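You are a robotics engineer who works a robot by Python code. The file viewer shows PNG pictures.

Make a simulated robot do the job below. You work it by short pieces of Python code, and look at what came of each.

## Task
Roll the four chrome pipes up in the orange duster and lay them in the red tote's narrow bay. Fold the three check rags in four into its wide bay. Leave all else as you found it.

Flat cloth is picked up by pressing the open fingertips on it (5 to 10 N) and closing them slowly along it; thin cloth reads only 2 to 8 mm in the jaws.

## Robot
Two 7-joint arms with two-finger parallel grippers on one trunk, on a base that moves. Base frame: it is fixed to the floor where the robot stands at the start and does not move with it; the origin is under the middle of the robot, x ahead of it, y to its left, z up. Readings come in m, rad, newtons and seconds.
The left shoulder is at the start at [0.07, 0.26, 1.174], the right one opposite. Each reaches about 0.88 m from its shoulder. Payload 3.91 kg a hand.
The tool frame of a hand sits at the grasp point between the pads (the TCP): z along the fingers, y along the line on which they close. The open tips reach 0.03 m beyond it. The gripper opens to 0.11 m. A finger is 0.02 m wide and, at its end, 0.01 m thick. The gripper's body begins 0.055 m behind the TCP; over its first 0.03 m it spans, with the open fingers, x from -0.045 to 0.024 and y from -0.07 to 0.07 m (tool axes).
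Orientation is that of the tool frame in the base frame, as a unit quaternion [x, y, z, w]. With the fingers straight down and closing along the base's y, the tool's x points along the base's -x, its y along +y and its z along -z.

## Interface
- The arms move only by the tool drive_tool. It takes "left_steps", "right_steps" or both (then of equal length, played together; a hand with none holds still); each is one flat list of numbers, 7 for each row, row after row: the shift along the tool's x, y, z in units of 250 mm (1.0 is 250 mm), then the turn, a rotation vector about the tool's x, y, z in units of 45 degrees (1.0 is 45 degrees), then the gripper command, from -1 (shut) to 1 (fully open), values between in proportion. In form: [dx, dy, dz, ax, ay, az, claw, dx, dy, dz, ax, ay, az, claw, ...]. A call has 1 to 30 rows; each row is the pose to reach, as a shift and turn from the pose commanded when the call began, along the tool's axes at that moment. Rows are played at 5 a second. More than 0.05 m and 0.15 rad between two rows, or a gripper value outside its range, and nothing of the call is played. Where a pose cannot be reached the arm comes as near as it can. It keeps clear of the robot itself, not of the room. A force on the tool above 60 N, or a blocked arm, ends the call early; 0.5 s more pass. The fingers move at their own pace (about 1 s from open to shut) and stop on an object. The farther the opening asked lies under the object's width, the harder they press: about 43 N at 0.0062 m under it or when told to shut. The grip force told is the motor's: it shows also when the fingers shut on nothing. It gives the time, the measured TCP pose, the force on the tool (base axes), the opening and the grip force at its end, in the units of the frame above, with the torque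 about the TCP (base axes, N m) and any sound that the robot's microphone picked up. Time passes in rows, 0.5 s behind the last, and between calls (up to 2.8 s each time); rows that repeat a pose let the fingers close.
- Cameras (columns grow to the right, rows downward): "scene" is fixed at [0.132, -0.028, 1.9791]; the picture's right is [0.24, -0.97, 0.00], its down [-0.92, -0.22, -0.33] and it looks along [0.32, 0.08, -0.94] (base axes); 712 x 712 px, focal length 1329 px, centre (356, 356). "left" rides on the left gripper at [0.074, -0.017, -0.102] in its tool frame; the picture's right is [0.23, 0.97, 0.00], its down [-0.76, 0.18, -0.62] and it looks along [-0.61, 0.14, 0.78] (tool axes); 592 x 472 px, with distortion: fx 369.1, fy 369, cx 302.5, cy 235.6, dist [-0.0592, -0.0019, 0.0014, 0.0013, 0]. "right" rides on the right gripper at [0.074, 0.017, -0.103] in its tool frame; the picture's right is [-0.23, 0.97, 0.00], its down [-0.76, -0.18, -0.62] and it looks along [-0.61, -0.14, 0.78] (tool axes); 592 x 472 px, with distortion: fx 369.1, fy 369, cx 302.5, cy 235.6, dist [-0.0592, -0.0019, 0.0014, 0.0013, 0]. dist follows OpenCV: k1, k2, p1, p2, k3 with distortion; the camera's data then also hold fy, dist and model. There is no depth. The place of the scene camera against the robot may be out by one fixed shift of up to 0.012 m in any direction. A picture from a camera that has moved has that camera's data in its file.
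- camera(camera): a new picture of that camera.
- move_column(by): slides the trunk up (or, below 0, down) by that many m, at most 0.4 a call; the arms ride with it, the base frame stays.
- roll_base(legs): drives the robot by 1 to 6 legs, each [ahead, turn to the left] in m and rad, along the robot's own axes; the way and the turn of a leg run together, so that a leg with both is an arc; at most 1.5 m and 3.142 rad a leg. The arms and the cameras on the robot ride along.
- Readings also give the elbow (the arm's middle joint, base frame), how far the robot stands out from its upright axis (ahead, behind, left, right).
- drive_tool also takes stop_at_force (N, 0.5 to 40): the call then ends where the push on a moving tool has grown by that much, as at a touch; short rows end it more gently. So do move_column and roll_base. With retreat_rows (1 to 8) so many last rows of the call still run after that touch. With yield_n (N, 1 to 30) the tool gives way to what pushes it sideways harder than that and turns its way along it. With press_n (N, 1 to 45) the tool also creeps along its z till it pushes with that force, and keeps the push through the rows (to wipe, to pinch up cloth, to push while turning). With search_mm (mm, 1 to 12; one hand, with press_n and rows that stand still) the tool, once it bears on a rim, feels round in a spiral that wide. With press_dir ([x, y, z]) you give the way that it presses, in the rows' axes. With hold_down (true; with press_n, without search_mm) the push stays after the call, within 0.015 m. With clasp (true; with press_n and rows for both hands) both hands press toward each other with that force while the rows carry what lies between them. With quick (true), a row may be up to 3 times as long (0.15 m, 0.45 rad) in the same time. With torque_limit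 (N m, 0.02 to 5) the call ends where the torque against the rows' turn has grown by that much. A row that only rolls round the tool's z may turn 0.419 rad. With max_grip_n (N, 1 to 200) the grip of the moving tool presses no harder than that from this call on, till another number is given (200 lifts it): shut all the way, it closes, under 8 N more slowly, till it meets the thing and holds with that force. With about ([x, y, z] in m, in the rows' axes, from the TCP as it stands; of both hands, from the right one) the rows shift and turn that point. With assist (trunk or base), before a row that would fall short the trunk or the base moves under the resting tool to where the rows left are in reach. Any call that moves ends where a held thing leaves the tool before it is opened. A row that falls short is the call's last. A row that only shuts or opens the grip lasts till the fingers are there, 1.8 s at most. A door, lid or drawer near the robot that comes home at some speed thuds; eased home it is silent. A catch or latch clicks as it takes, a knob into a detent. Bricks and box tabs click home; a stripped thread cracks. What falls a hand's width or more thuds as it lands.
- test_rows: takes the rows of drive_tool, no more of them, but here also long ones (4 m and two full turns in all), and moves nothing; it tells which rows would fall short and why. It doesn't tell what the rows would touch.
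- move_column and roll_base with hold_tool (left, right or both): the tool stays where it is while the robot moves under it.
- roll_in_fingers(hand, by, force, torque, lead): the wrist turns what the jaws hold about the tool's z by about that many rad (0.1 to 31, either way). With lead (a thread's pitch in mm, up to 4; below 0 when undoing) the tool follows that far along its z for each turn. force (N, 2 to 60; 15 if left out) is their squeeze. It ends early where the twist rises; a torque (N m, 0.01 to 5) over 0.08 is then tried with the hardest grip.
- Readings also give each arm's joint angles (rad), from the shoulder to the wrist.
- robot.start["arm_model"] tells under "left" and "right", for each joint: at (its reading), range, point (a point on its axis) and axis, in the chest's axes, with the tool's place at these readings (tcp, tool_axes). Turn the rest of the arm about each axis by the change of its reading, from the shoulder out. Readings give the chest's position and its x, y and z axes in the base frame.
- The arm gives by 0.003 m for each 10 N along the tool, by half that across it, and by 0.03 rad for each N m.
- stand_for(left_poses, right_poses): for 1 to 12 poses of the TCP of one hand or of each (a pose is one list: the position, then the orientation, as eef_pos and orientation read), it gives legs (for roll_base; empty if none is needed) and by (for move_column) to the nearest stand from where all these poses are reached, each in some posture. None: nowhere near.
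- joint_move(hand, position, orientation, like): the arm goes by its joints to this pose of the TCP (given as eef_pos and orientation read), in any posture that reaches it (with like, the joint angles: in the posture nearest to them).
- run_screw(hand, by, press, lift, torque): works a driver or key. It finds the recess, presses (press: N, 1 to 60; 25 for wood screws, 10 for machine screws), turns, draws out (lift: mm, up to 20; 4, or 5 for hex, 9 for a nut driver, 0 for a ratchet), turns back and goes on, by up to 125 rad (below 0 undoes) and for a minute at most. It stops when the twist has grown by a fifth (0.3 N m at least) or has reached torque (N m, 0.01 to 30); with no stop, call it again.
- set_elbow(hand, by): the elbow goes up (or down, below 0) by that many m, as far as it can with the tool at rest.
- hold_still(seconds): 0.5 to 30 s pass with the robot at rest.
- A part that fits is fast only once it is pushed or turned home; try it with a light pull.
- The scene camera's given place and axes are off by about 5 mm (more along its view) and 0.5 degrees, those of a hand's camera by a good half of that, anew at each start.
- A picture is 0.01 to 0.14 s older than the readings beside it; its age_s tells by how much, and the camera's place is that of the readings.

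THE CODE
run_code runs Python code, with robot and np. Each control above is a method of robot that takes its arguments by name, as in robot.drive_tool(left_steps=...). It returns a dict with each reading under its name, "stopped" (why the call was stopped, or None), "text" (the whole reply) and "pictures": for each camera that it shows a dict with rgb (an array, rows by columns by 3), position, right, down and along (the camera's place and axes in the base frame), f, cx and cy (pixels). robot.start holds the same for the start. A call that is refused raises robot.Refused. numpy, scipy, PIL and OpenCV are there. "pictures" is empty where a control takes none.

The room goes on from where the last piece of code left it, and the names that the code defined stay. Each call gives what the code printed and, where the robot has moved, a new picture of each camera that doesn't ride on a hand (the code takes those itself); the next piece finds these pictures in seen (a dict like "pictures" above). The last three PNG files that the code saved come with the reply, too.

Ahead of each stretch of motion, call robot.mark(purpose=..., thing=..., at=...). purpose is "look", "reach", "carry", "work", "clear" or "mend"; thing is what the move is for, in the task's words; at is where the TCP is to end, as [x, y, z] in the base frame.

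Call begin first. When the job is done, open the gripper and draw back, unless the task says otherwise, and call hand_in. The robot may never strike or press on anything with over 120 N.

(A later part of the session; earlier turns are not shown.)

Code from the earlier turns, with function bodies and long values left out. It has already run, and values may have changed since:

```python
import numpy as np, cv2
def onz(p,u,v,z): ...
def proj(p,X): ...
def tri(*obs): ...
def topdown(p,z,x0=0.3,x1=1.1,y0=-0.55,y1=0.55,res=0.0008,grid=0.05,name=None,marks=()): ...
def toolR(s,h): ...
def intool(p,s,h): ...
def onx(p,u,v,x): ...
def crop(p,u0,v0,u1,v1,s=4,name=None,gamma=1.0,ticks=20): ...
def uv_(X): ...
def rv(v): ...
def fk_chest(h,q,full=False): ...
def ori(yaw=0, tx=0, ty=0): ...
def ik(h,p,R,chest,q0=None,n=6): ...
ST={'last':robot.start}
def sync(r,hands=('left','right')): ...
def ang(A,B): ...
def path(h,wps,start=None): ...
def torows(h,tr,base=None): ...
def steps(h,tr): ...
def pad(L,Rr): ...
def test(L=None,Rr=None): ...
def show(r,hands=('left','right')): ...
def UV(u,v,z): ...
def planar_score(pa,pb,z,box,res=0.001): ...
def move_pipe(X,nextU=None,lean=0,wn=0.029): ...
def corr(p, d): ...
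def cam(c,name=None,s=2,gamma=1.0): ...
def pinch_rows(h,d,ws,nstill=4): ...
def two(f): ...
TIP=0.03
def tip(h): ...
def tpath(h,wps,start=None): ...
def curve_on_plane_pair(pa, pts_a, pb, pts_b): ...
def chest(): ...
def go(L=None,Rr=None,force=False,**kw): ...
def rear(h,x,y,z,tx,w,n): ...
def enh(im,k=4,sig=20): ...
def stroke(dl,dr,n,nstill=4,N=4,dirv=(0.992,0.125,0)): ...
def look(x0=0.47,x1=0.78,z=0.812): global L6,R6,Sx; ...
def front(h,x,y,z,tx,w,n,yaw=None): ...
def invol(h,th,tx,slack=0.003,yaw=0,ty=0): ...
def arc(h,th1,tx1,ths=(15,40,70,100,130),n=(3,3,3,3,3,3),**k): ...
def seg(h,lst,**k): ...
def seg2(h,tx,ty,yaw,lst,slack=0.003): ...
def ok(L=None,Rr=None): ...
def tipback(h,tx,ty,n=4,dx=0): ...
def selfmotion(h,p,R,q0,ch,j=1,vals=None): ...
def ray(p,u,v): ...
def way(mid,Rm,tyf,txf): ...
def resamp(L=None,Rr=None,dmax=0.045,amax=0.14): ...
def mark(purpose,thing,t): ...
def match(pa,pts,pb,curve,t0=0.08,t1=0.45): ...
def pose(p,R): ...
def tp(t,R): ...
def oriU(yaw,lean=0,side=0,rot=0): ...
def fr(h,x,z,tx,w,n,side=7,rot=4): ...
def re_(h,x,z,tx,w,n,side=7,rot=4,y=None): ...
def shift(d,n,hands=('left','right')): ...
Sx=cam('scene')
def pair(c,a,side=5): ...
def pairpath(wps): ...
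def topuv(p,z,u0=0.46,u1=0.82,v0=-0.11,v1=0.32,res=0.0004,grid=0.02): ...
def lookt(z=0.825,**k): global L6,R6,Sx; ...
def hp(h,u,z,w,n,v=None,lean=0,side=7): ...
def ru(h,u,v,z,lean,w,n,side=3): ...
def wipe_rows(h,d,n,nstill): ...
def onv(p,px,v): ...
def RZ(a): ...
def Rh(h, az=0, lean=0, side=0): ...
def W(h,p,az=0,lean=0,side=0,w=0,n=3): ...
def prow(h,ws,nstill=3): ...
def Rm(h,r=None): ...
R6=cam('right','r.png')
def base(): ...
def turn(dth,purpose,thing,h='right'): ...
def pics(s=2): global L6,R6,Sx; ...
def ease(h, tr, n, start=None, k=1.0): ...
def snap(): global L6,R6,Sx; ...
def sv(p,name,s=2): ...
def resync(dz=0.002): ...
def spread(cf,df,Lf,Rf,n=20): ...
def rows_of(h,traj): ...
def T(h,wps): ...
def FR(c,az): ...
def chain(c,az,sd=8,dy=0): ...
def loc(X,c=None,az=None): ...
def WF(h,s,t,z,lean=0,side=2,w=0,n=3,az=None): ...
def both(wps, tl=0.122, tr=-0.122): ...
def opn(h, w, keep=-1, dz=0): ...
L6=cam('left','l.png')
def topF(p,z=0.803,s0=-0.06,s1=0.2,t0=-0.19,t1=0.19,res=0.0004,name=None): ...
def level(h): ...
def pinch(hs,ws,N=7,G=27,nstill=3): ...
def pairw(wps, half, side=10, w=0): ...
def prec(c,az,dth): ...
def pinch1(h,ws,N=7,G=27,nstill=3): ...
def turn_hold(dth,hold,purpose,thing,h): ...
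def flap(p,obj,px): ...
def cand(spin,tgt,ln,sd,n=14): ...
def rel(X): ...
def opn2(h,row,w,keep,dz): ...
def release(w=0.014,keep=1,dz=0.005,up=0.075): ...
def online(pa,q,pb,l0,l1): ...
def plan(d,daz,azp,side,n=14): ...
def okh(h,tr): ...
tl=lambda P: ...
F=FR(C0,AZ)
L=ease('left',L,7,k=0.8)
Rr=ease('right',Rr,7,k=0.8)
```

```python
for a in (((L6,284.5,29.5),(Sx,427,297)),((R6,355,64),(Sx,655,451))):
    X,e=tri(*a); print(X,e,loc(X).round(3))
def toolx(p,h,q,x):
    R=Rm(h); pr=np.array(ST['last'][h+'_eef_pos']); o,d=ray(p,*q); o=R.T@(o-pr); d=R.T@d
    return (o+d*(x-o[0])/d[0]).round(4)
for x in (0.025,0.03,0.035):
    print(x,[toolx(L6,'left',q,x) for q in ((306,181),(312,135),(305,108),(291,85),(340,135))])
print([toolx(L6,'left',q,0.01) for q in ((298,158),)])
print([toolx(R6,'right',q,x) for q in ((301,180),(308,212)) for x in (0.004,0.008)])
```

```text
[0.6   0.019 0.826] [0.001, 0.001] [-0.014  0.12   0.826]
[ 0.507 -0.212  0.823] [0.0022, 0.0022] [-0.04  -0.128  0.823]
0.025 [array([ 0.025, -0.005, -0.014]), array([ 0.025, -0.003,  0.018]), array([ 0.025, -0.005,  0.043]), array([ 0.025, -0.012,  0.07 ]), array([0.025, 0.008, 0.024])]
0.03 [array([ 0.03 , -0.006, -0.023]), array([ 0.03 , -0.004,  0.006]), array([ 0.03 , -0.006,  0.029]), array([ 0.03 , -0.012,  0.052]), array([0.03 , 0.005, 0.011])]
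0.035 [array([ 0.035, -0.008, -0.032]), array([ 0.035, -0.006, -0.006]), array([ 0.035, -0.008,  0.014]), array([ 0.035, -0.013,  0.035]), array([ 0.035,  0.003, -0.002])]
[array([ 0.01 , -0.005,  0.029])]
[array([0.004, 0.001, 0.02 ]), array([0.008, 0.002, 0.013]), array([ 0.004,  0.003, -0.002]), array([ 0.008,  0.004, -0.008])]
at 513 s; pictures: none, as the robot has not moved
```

```python
wp=[(0.0,1.0,1.036,2,3),(0.07,0.948,0.984,0,5),(0.158,0.872,0.908,0,6)]
L=tpath('left',[WF('left',s,0.104,zl,ln,2,n=n) for s,zl,zr,ln,n in wp]); Rr=tpath('right',[WF('right',s,-0.109,zr,ln,-10,n=n) for s,zl,zr,ln,n in wp])
L=ease('left',L,16,k=0.6); Rr=ease('right',Rr,16,k=0.6)
mark('work','green check rag (first fold)',L)
r=go(L,Rr)
snap(); topF(Sx,name='b.png'); crop(L6,100,0,500,300,3,'c.png',0.7); crop(R6,100,0,500,300,3,'a.png',0.7)
```

```text
Traceback (most recent call last):
  File "code243", line 5, in <module>
    r=go(L,Rr)
  File "code29", line 12, in go
    assert txt.startswith('every row is in reach'),txt
           ~~~~~~~~~~~~~~^^^^^^^^^^^^^^^^^^^^^^^^^
AssertionError: left hand would fall short: row 13, 14, 15, 16 (row 13: joint 2 at its end (1 is at the shoulder); short by 0.017 m and 0.0 rad; no clear posture reaches the last pose from here; it does with the base 0.1 m ahead and 0.0 to the left; it does with the tool turned by [-0.07, -0.244, 0.0] rad about the base axes; with assist the robot looks for a place from which the rows are in reach)
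at 513 s; pictures: scene
```

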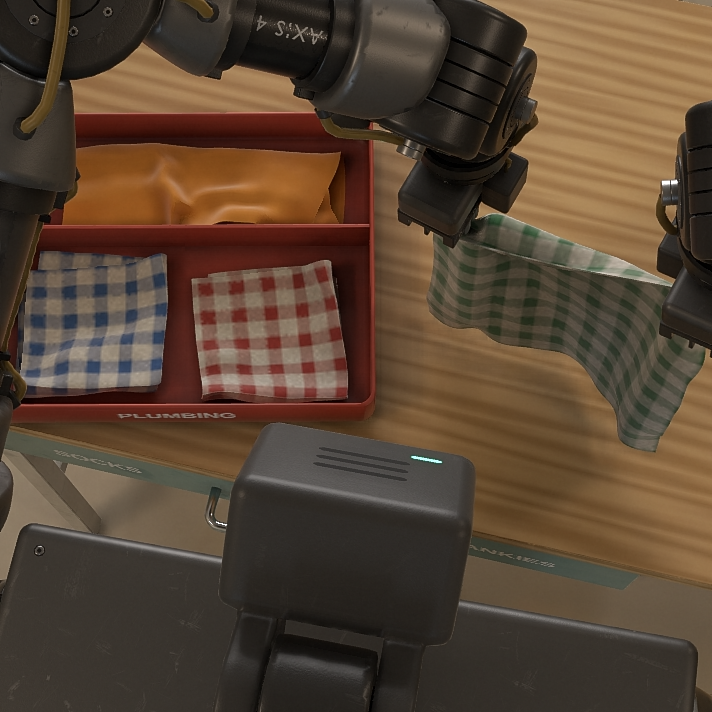

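```python
for ln_ in (8,12,16,20):
    wp=[(-0.018,1.0,1.036,4,3),(0.05,0.948,0.984,6,5),(0.14,0.872,0.908,ln_,6)]
    L=tpath('left',[WF('left',s,0.104,zl,ln,2,n=n) for s,zl,zr,ln,n in wp]); Rr=tpath('right',[WF('right',s,-0.109,zr,ln,-10,n=n) for s,zl,zr,ln,n in wp])
    L=ease('left',L,16,k=0.6); Rr=ease('right',Rr,16,k=0.6)
    o_,txt=ok(L,Rr); print(ln_,txt[:200])
    if o_: break
mark('work','green check rag (first fold)',L)
r=go(L,Rr)
snap(); topF(Sx,s0=-0.08,name='b.png'); crop(L6,100,0,500,300,3,'c.png',0.7); crop(R6,100,0,500,300,3,'a.png',0.7)
```

```text
8 every row is in reach
t 516.2 stopped: None | ["left joints allow a turn about the tool's z of: [4.189, -2.618]", "right joints allow a turn about the tool's z of: [1.396, -4.712]"]
  left [ 0.74  -0.036  0.9  ] err [ 0.     0.001 -0.002] 0.008 F [-0.7, -0.1, -0.7] w 0.0023 25.9 q [1.662, -0.325, -2.196, 0.85, -0.991, 0.389, 0.965]
  right [ 0.681 -0.237  0.934] err [-0.001  0.    -0.003] 0.009 F [-0.2, 0.1, 0.1] w 0.002 26.2 q [1.901, 0.386, -2.269, 1.751, -1.147, 0.089, 1.655]
at 516 s; pictures: scene, b.png, c.png, a.png
```

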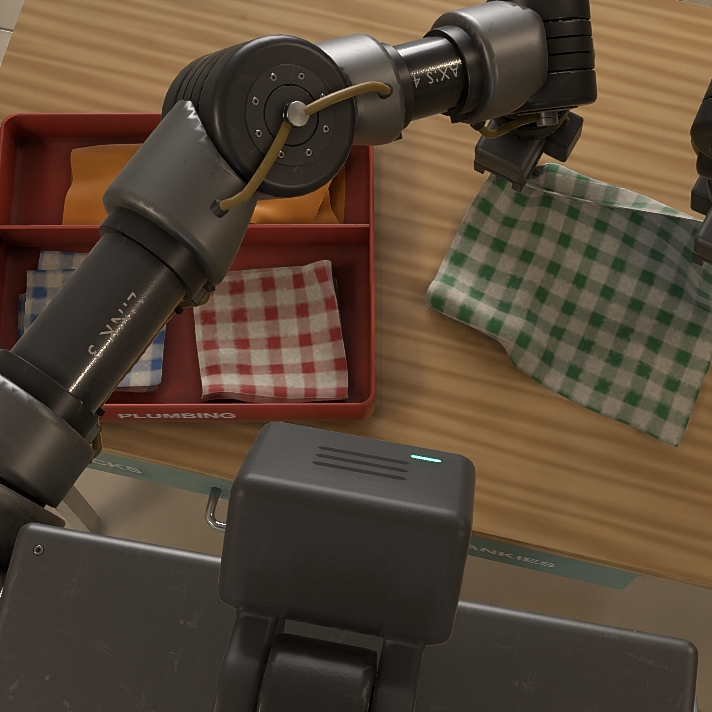

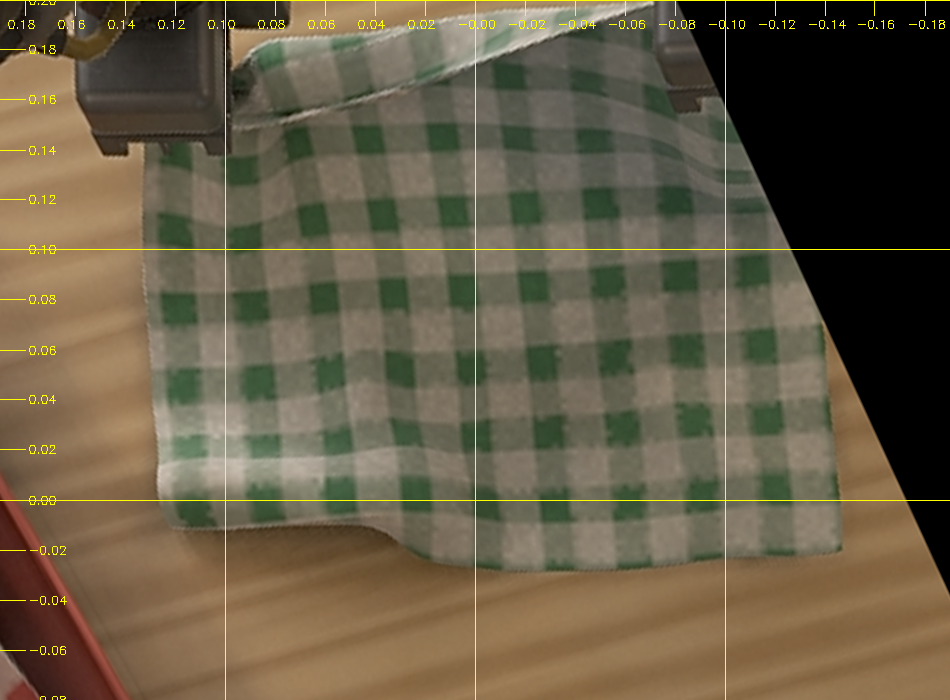

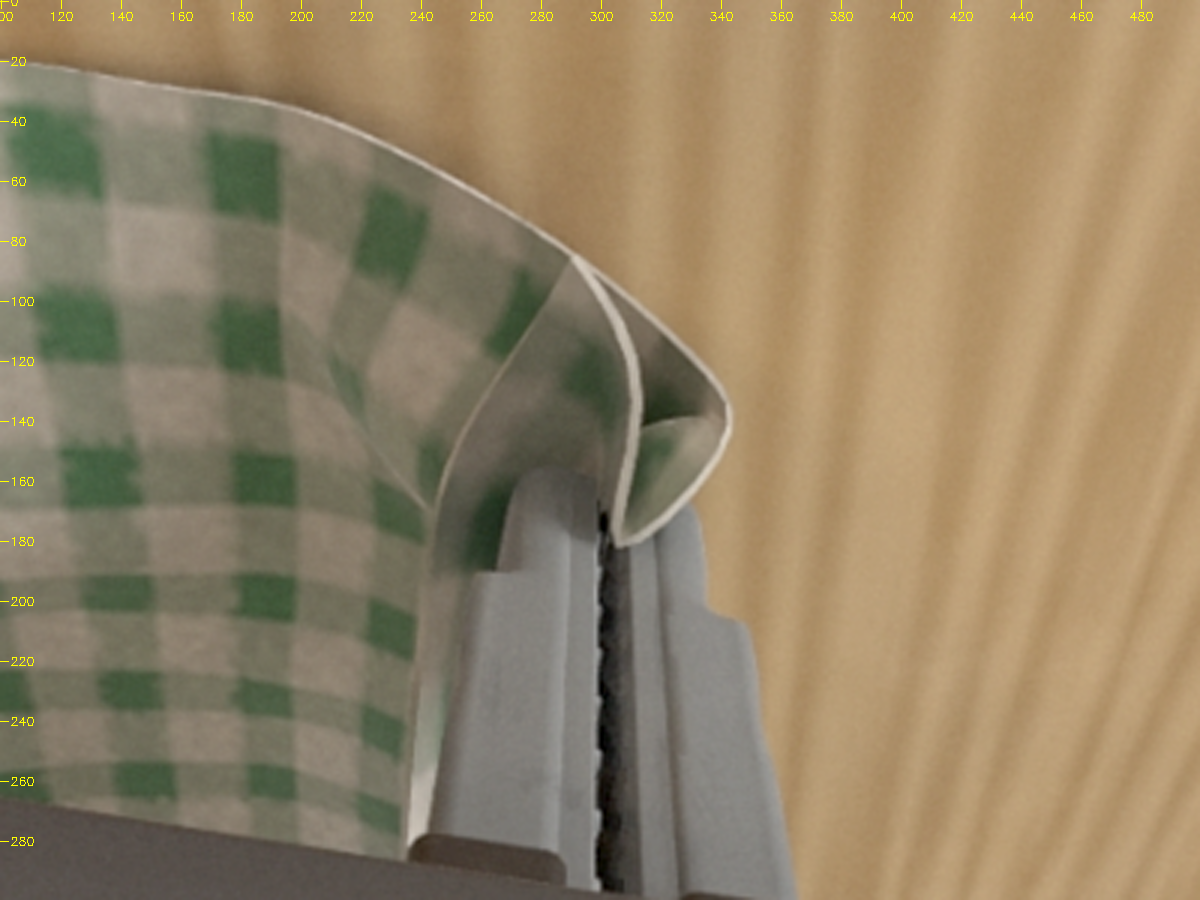

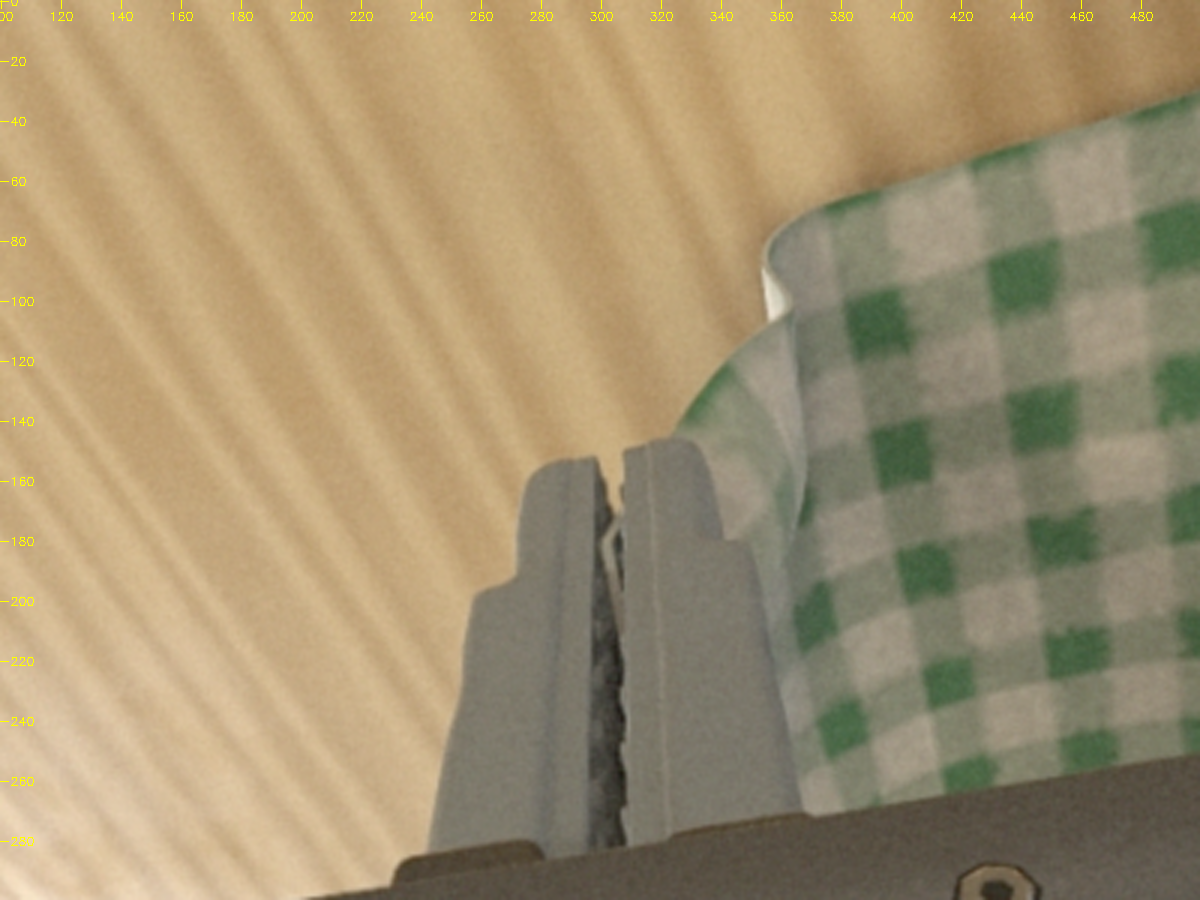

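```python
snap(); crop(Sx,410,230,560,390,6,'b.png',0.7); crop(L6,0,0,300,300,3,'c.png',0.7); crop(R6,330,0,592,300,3,'a.png',0.7)
print(proj(L6,np.array([F(-0.01,0.127,0.803),F(0.02,0.127,0.803)])))
```

```text
[[-26.572  20.393]
 [ 41.81   29.571]]
at 516 s; pictures: b.png, c.png, a.png
```

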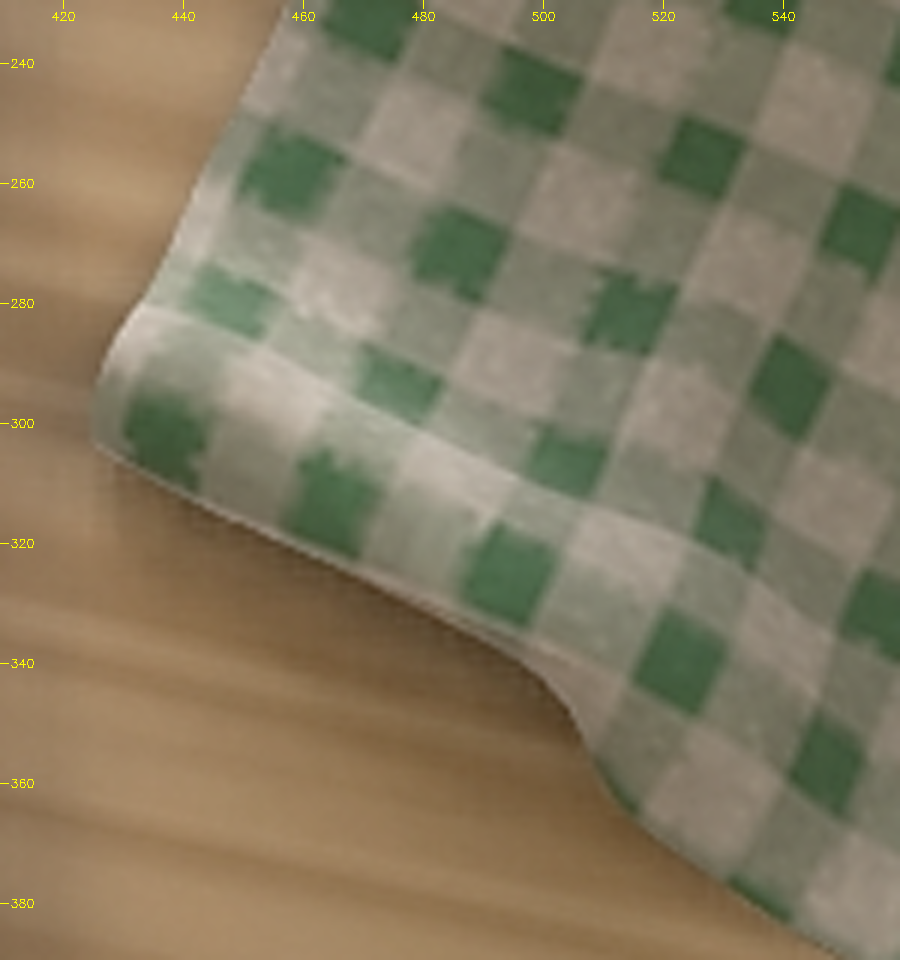

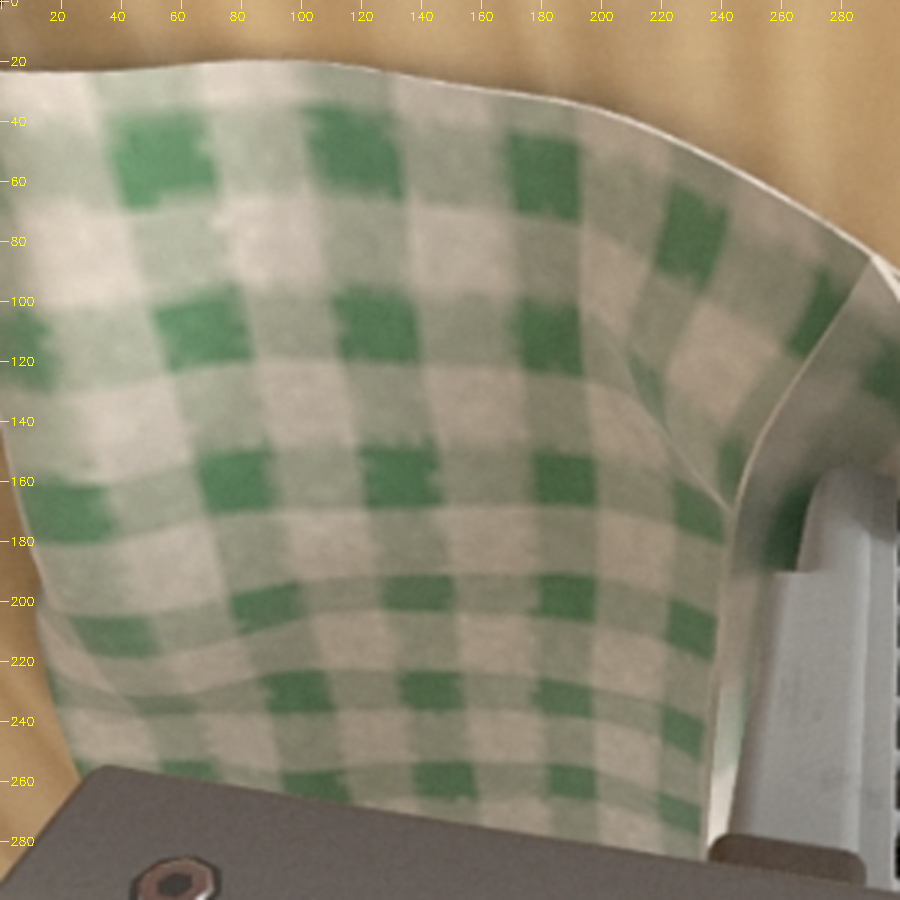

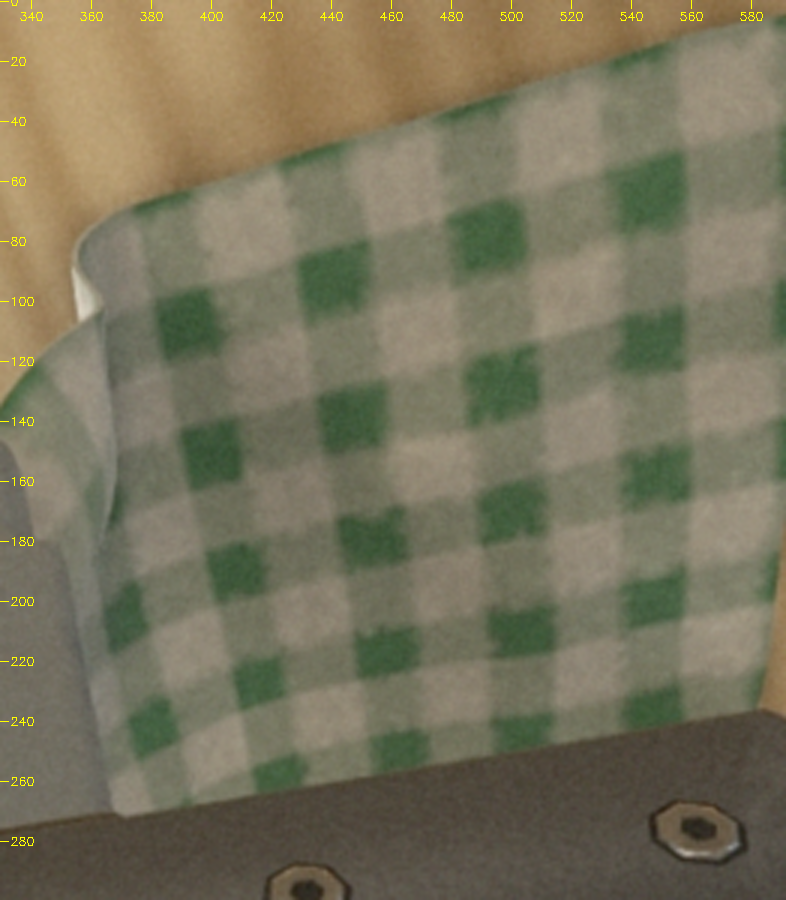

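```python
for s_,ln_ in ((0.172,12),(0.172,16),(0.165,16),(0.165,20),(0.158,20)):
    wp=[(s_,0.912,0.948,ln_,6)]
    L=tpath('left',[WF('left',s,0.104,zl,ln,2,n=n) for s,zl,zr,ln,n in wp]); Rr=tpath('right',[WF('right',s,-0.109,zr,ln,-10,n=n) for s,zl,zr,ln,n in wp])
    L=ease('left',L,6,k=0.6); Rr=ease('right',Rr,6,k=0.6)
    o_,txt=ok(L,Rr); print(s_,ln_,txt[:200])
    if o_: break
mark('work','green check rag (draw the tucked corner out)',L)
r=go(L,Rr)
snap(); topF(Sx,s0=-0.08,name='b.png'); crop(L6,0,0,400,300,3,'c.png',0.7); crop(R6,192,0,592,300,3,'a.png',0.7)
```

```text
0.172 12 every row is in reach
t 518.0 stopped: None | ["left joints allow a turn about the tool's z of: [4.189, -2.793]", "right joints allow a turn about the tool's z of: [1.396, -4.712]"]
  left [ 0.768 -0.044  0.94 ] err [-0.     0.001 -0.002] 0.004 F [-0.8, 0.1, -0.7] w 0.0023 26.1 q [1.71, -0.349, -2.196, 0.771, -0.984, 0.419, 0.932]
  right [ 0.71  -0.246  0.974] err [-0.001 -0.    -0.003] 0.008 F [-0.1, 0.0, 0.0] w 0.002 26.3 q [1.969, 0.386, -2.262, 1.7, -1.183, 0.103, 1.599]
at 518 s; pictures: scene, b.png, c.png, a.png
```

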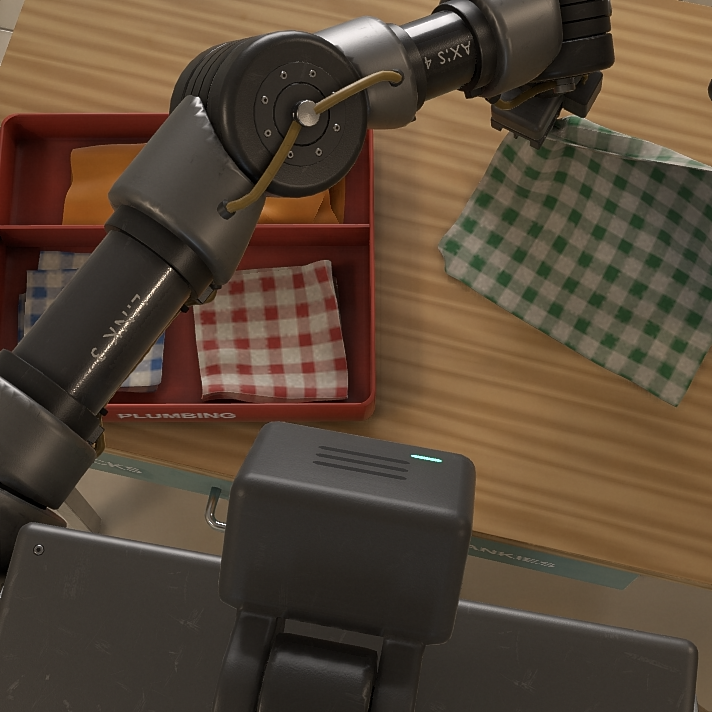

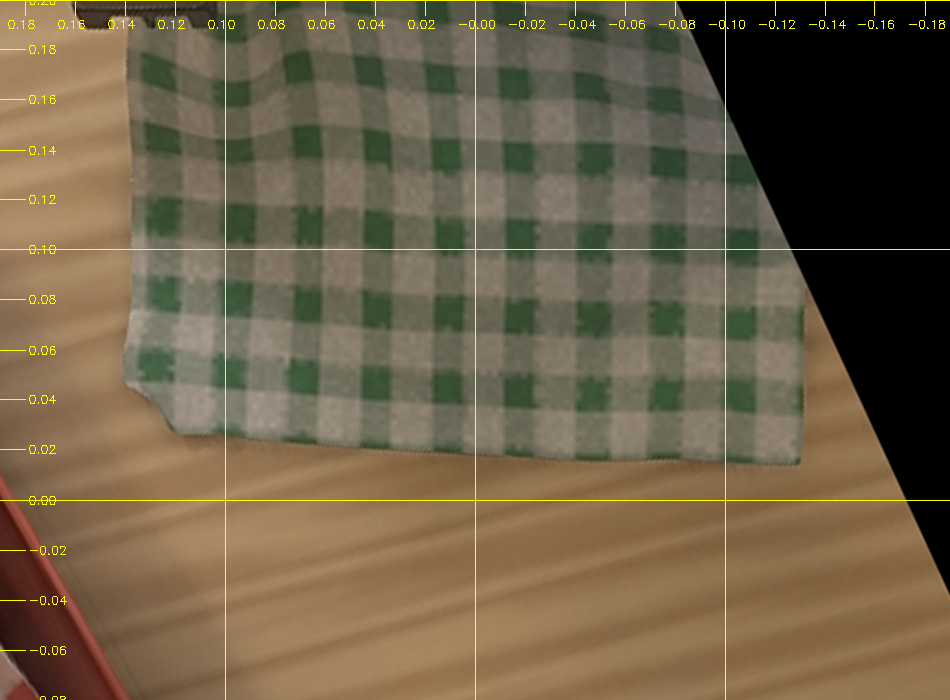

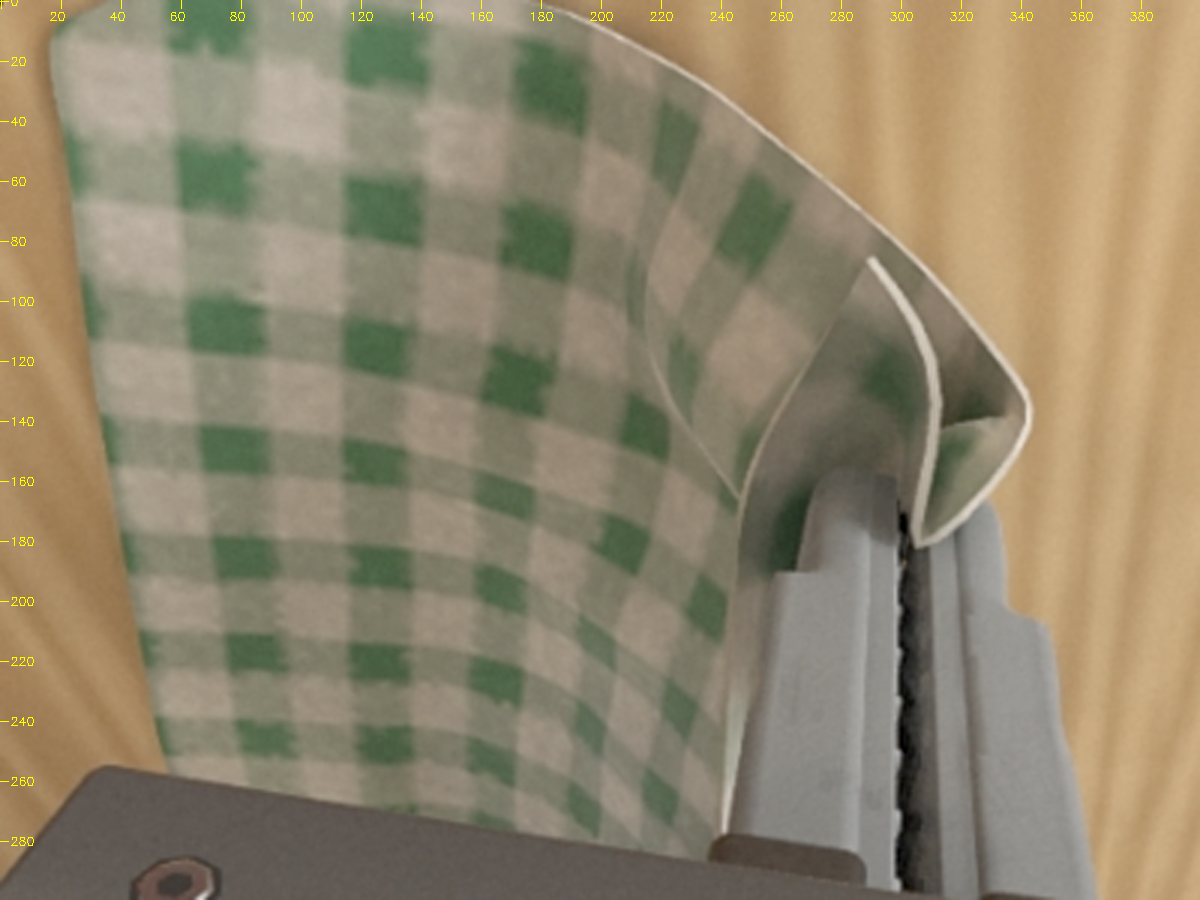

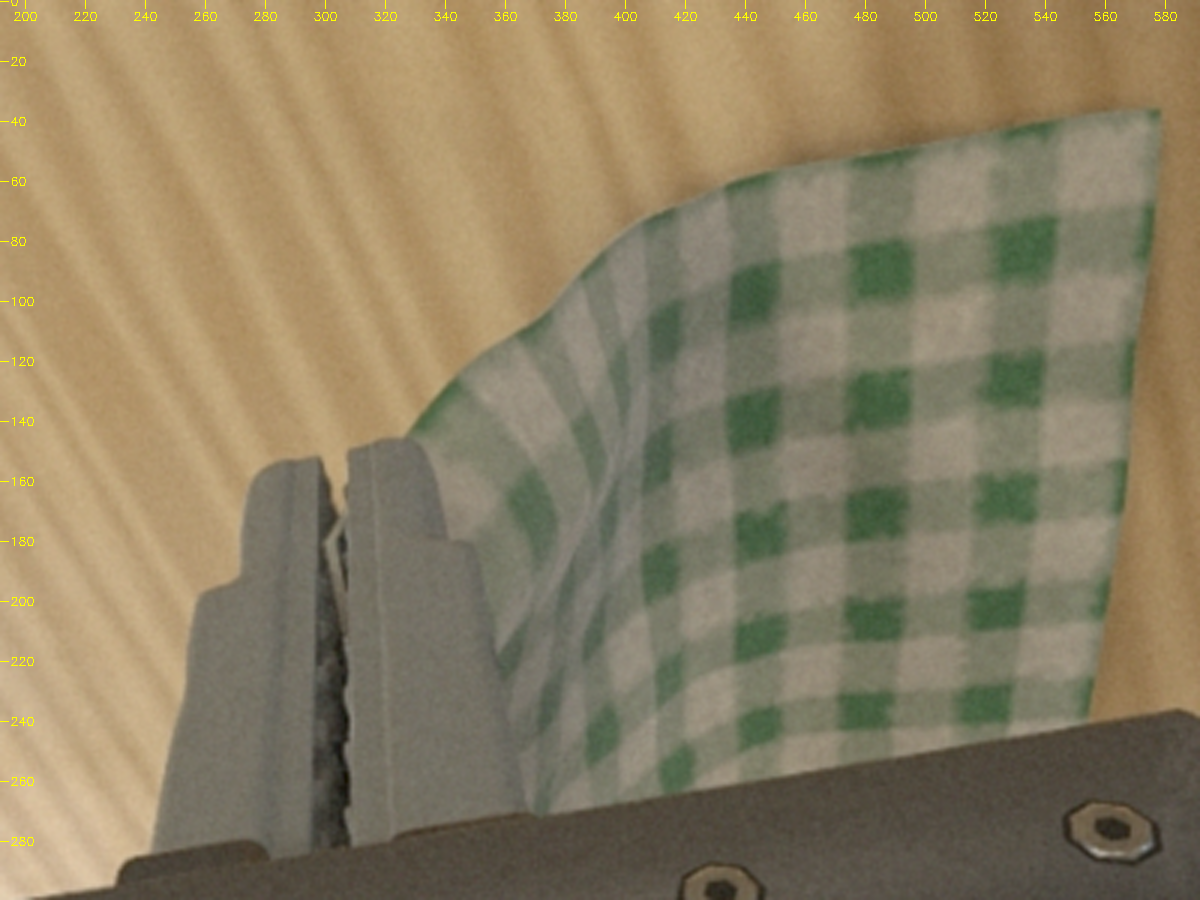

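```python
wp=[(0.178,0.885,16,0.168,0.92,12,3),(0.155,0.874,13,0.13,0.909,14,3),(0.122,0.86,7,0.08,0.885,16,4),(0.095,0.842,2,0.046,0.85,17,4)]
tls=[0.105,0.106,0.106,0.106]; trs=[-0.110,-0.111,-0.112,-0.113]
L=tpath('left',[WF('left',w[0],t,w[1],w[2],2,n=w[6]) for w,t in zip(wp,tls)]); Rr=tpath('right',[WF('right',w[3],t,w[4],w[5],-10,n=w[6]) for w,t in zip(wp,trs)])
L=ease('left',L,15,k=0.6); Rr=ease('right',Rr,15,k=0.6)
print(ok(L,Rr)[1][:400])
mark('work','green check rag (first fold)',L)
r=go(L,Rr)
snap(); topF(Sx,s0=-0.04,s1=0.22,name='b.png'); crop(L6,100,0,500,300,3,'c.png',0.7); crop(R6,100,0,500,300,3,'a.png',0.7)
```

```text
every row is in reach
t 521.7 stopped: None | ["left joints allow a turn about the tool's z of: [4.363, -2.443]", "right joints allow a turn about the tool's z of: [0.873, -5.061]"]
  left [ 0.7   -0.021  0.87 ] err [ 0.     0.002 -0.002] 0.004 F [-0.7, 0.4, -0.4] w 0.0023 26.2 q [1.62, -0.267, -2.14, 0.97, -1.045, 0.349, 0.986]
  right [ 0.585 -0.212  0.876] err [-0.001  0.001 -0.002] 0.007 F [-0.2, 0.3, 0.1] w 0.002 25.9 q [1.756, 0.302, -2.251, 2.131, -1.248, -0.321, 2.166]
at 522 s; pictures: scene, b.png, c.png, a.png
```

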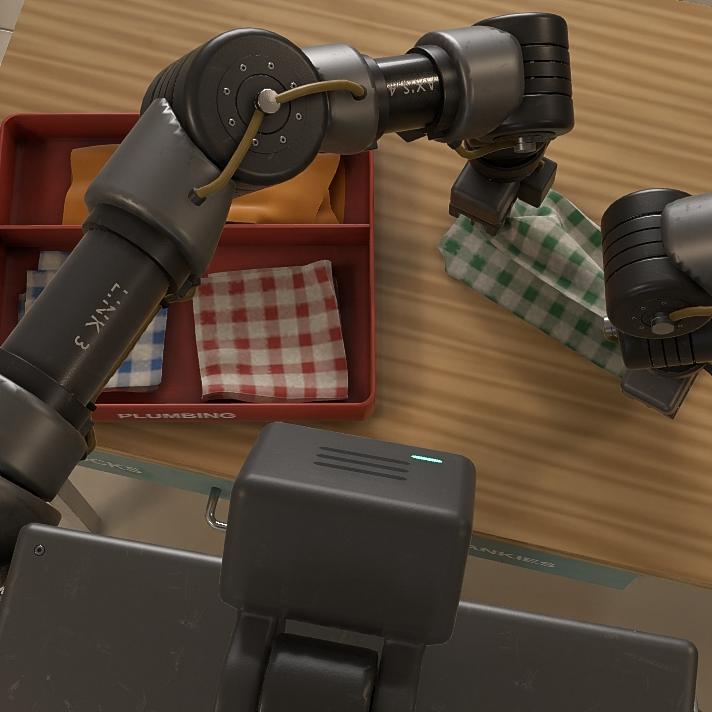

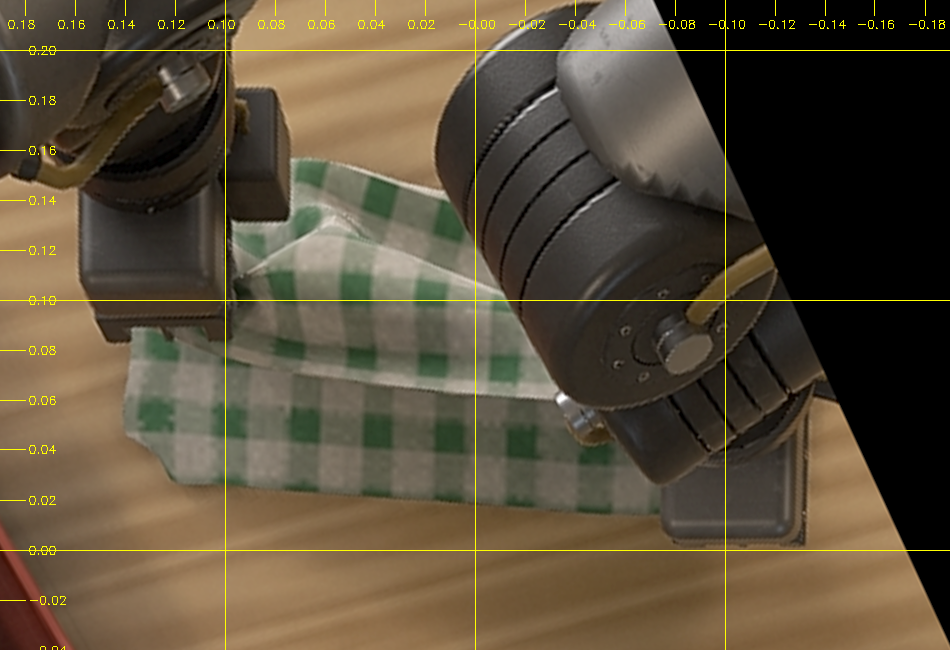

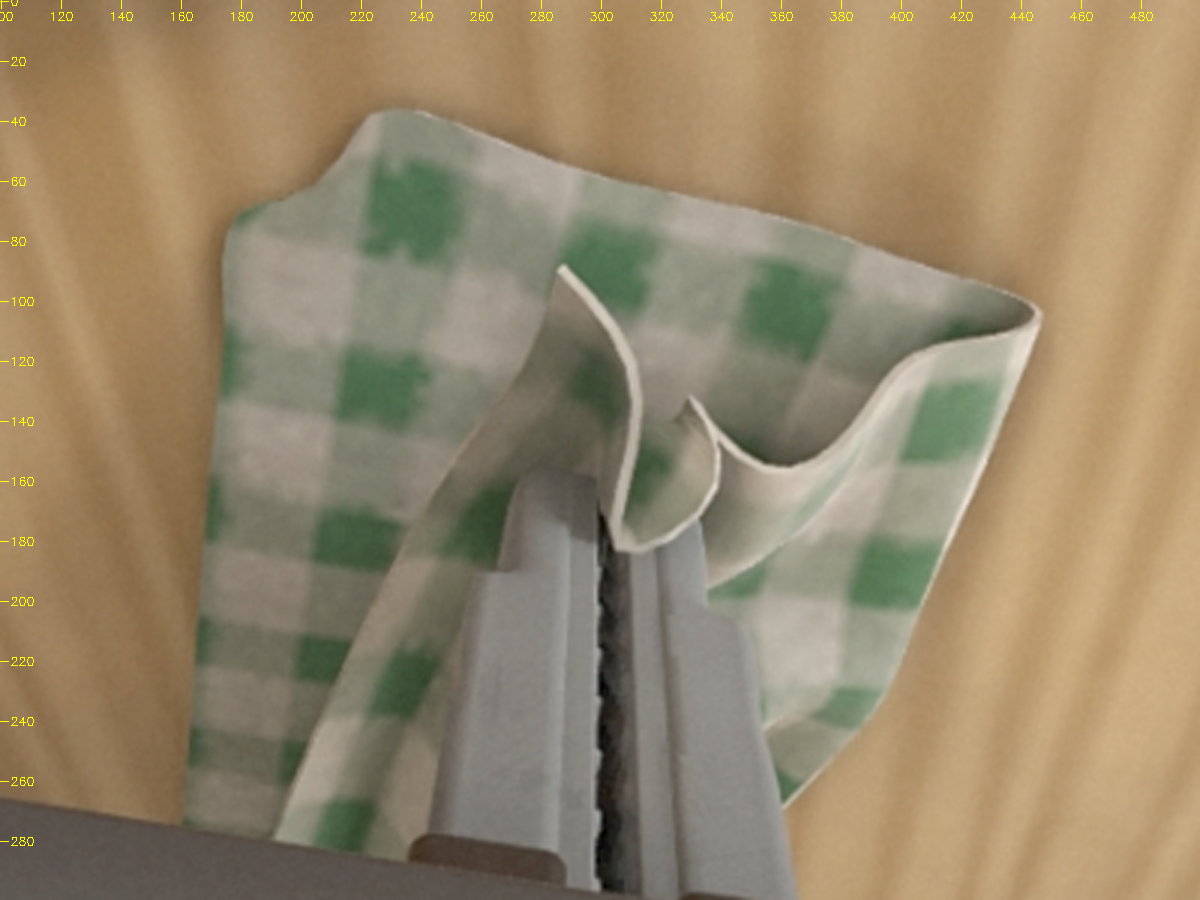

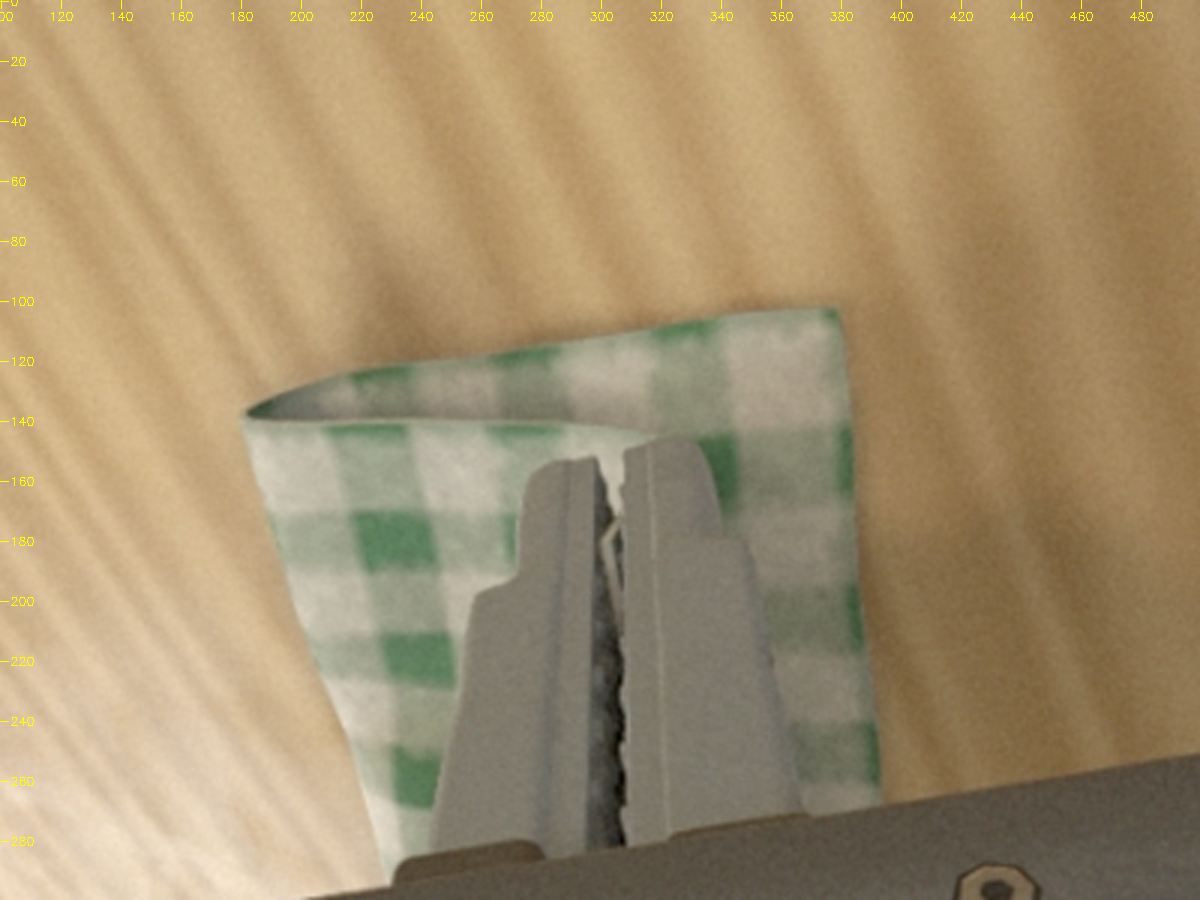

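```python
def lz(p,u,v,z): 
    o,d=ray(p,u,v); return loc(o+d*(z-o[2])/d[2]).round(3)
print('R corner',lz(R6,379,103,0.802),'fold',lz(R6,180,138,0.812),lz(R6,180,138,0.82),'rows',[lz(R6,u,v,0.802) for u,v in ((328,108),(275,117),(225,124))])
print('L edge',lz(L6,174,85,0.802),lz(L6,222,38,0.804),'fold',lz(L6,447,104,0.808),lz(L6,447,104,0.816),'rows',[lz(L6,u,v,0.802) for u,v in ((238,70),(303,88),(363,103))])
print('H tip',[lz(L6,287,89,z) for z in (0.81,0.82,0.83,0.84)])
print(loc(tip('left')),loc(tip('right')))
crop(L6,260,60,460,260,5,'c.png',0.7); crop(R6,160,90,400,290,5,'a.png',0.7)
```

```text
R corner [ 0.018 -0.127  0.802] fold [ 0.126 -0.13   0.812] [ 0.119 -0.131  0.82 ] rows [array([ 0.042, -0.129,  0.802]), array([ 0.071, -0.129,  0.802]), array([ 0.101, -0.131,  0.802])]
L edge [0.033 0.121 0.802] [0.052 0.146 0.804] fold [0.154 0.142 0.808] [0.15  0.144 0.816] rows [array([0.06 , 0.134, 0.802]), array([0.09 , 0.132, 0.802]), array([0.118, 0.132, 0.802])]
H tip [array([0.082, 0.133, 0.81 ]), array([0.082, 0.136, 0.82 ]), array([0.081, 0.14 , 0.83 ]), array([0.08 , 0.143, 0.84 ])]
[0.095 0.106 0.842] [ 0.046 -0.113  0.85 ]
at 522 s; pictures: c.png, a.png
```

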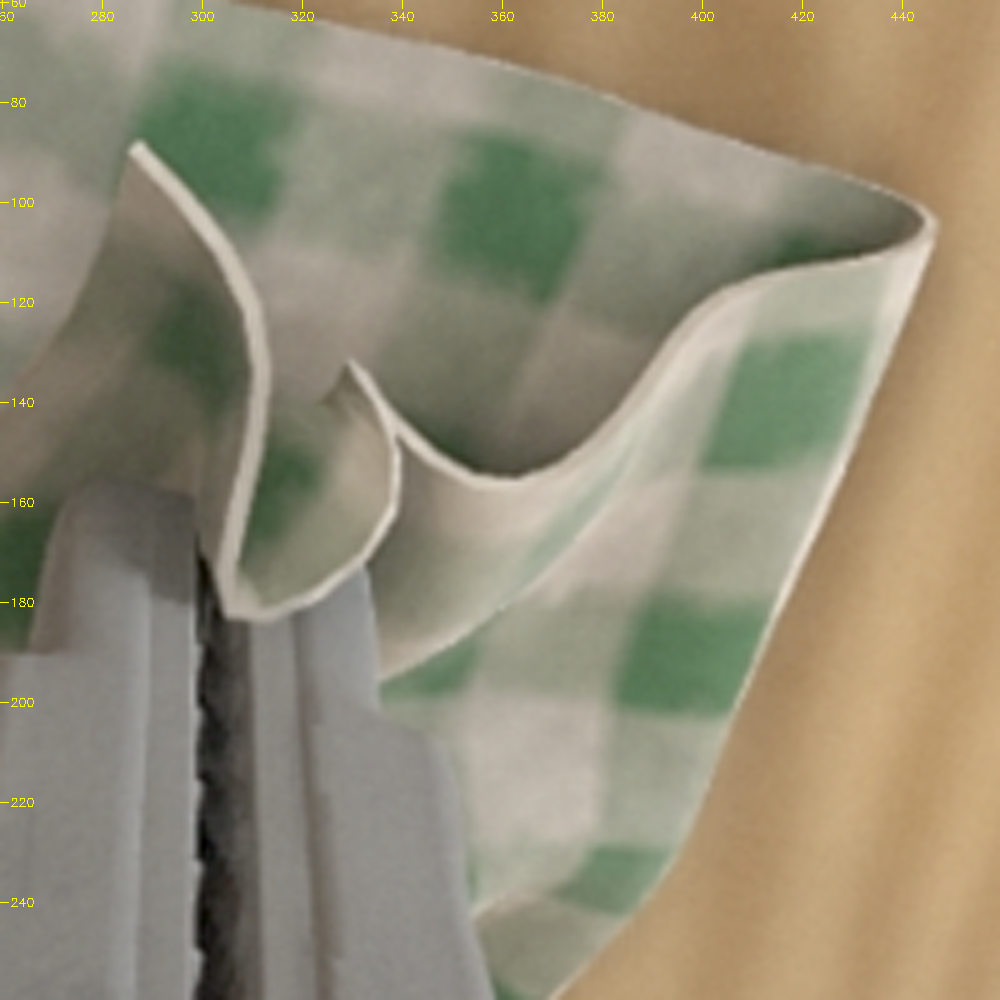

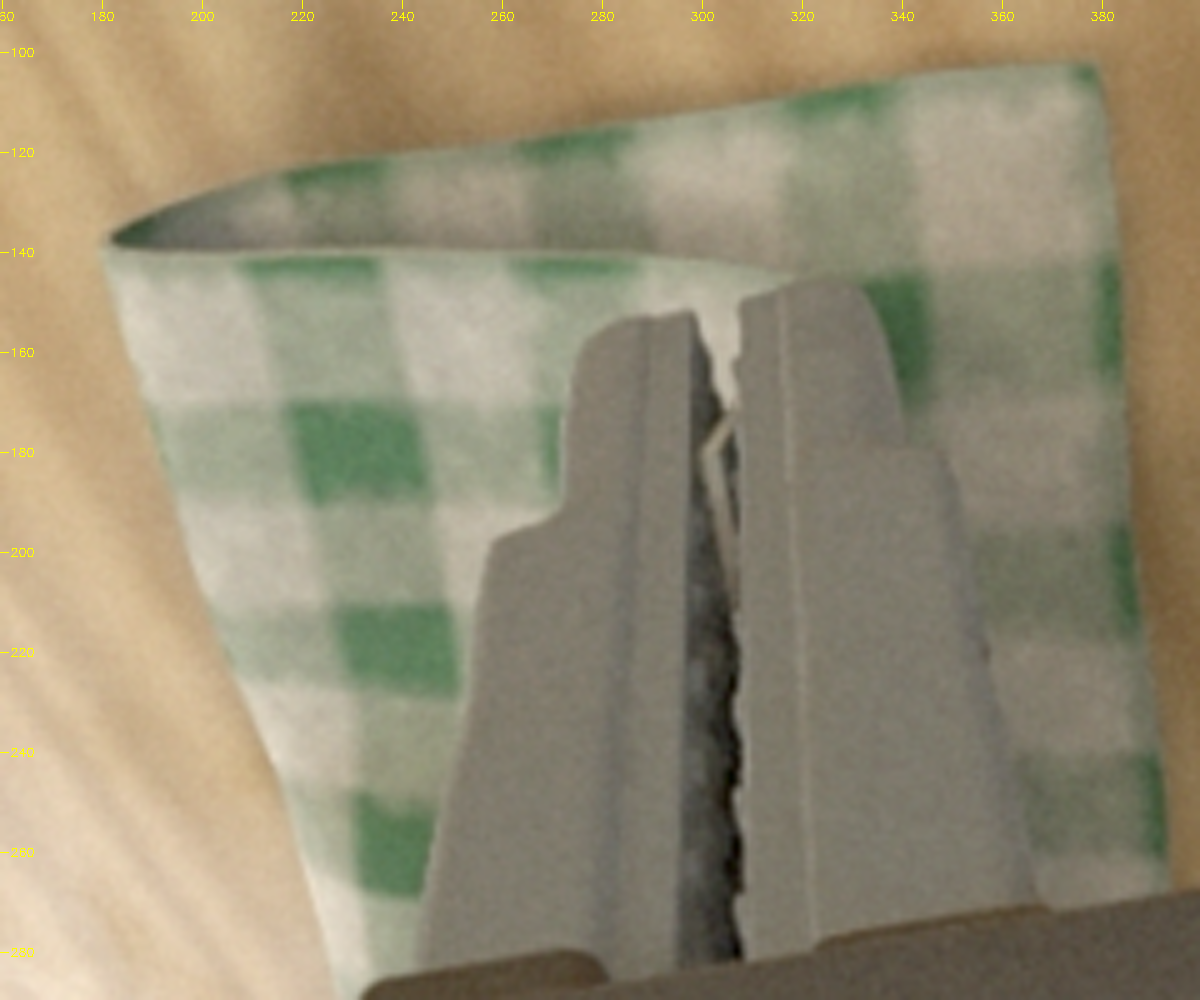

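```python
for lnL,sdL in ((-12,6),(-10,6),(-8,4),(-4,4)):
    wl=[(0.118,0.866,4,2,4),(0.104,0.85,-2,3,3),(0.082,0.836,lnL,sdL,4),(0.08,0.824,lnL,sdL,2)]
    wr=[(0.106,0.886,14,-10,4),(0.072,0.858,17,-10,3),(0.046,0.828,19,-10,4),(0.038,0.816,19,-10,2)]
    L=tpath('left',[WF('left',a,0.107,b,c_,d,n=n) for a,b,c_,d,n in wl]); Rr=tpath('right',[WF('right',a,-0.114,b,c_,d,n=n) for a,b,c_,d,n in wr])
    L=ease('left',L,15,k=0.3); Rr=ease('right',Rr,15,k=0.3)
    o_,txt=ok(L,Rr); print(lnL,txt[:200])
    if o_: break
print(max(np.linalg.norm((a[0]+TIP*a[1][:,2])-(b[0]+TIP*b[1][:,2])) for a,b in zip(L,Rr)))
mark('work','green check rag (first fold)',L)
r=go(L,Rr)
snap(); topF(Sx,s0=-0.04,s1=0.22,name='b.png'); crop(L6,100,0,500,300,3,'c.png',0.7); crop(R6,100,0,500,300,3,'a.png',0.7)
```

```text
-12 every row is in reach
0.2250977565414636
t 525.5 stopped: None | ["left joints allow a turn about the tool's z of: [4.014, -1.92]", "right joints allow a turn about the tool's z of: [0.698, -5.236]"]
  left [ 0.692 -0.015  0.851] err [-0.001  0.003 -0.002] 0.005 F [-0.7, 0.1, -0.4] w 0.0023 25.4 q [1.6, -0.41, -2.566, 0.733, -0.784, 0.932, 1.093]
  right [ 0.576 -0.212  0.842] err [-0.001  0.001 -0.002] 0.007 F [0.0, 0.3, 1.4] w 0.002 26.2 q [1.672, 0.26, -2.288, 2.112, -1.258, -0.424, 2.225]
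at 525 s; pictures: scene, b.png, c.png, a.png
```

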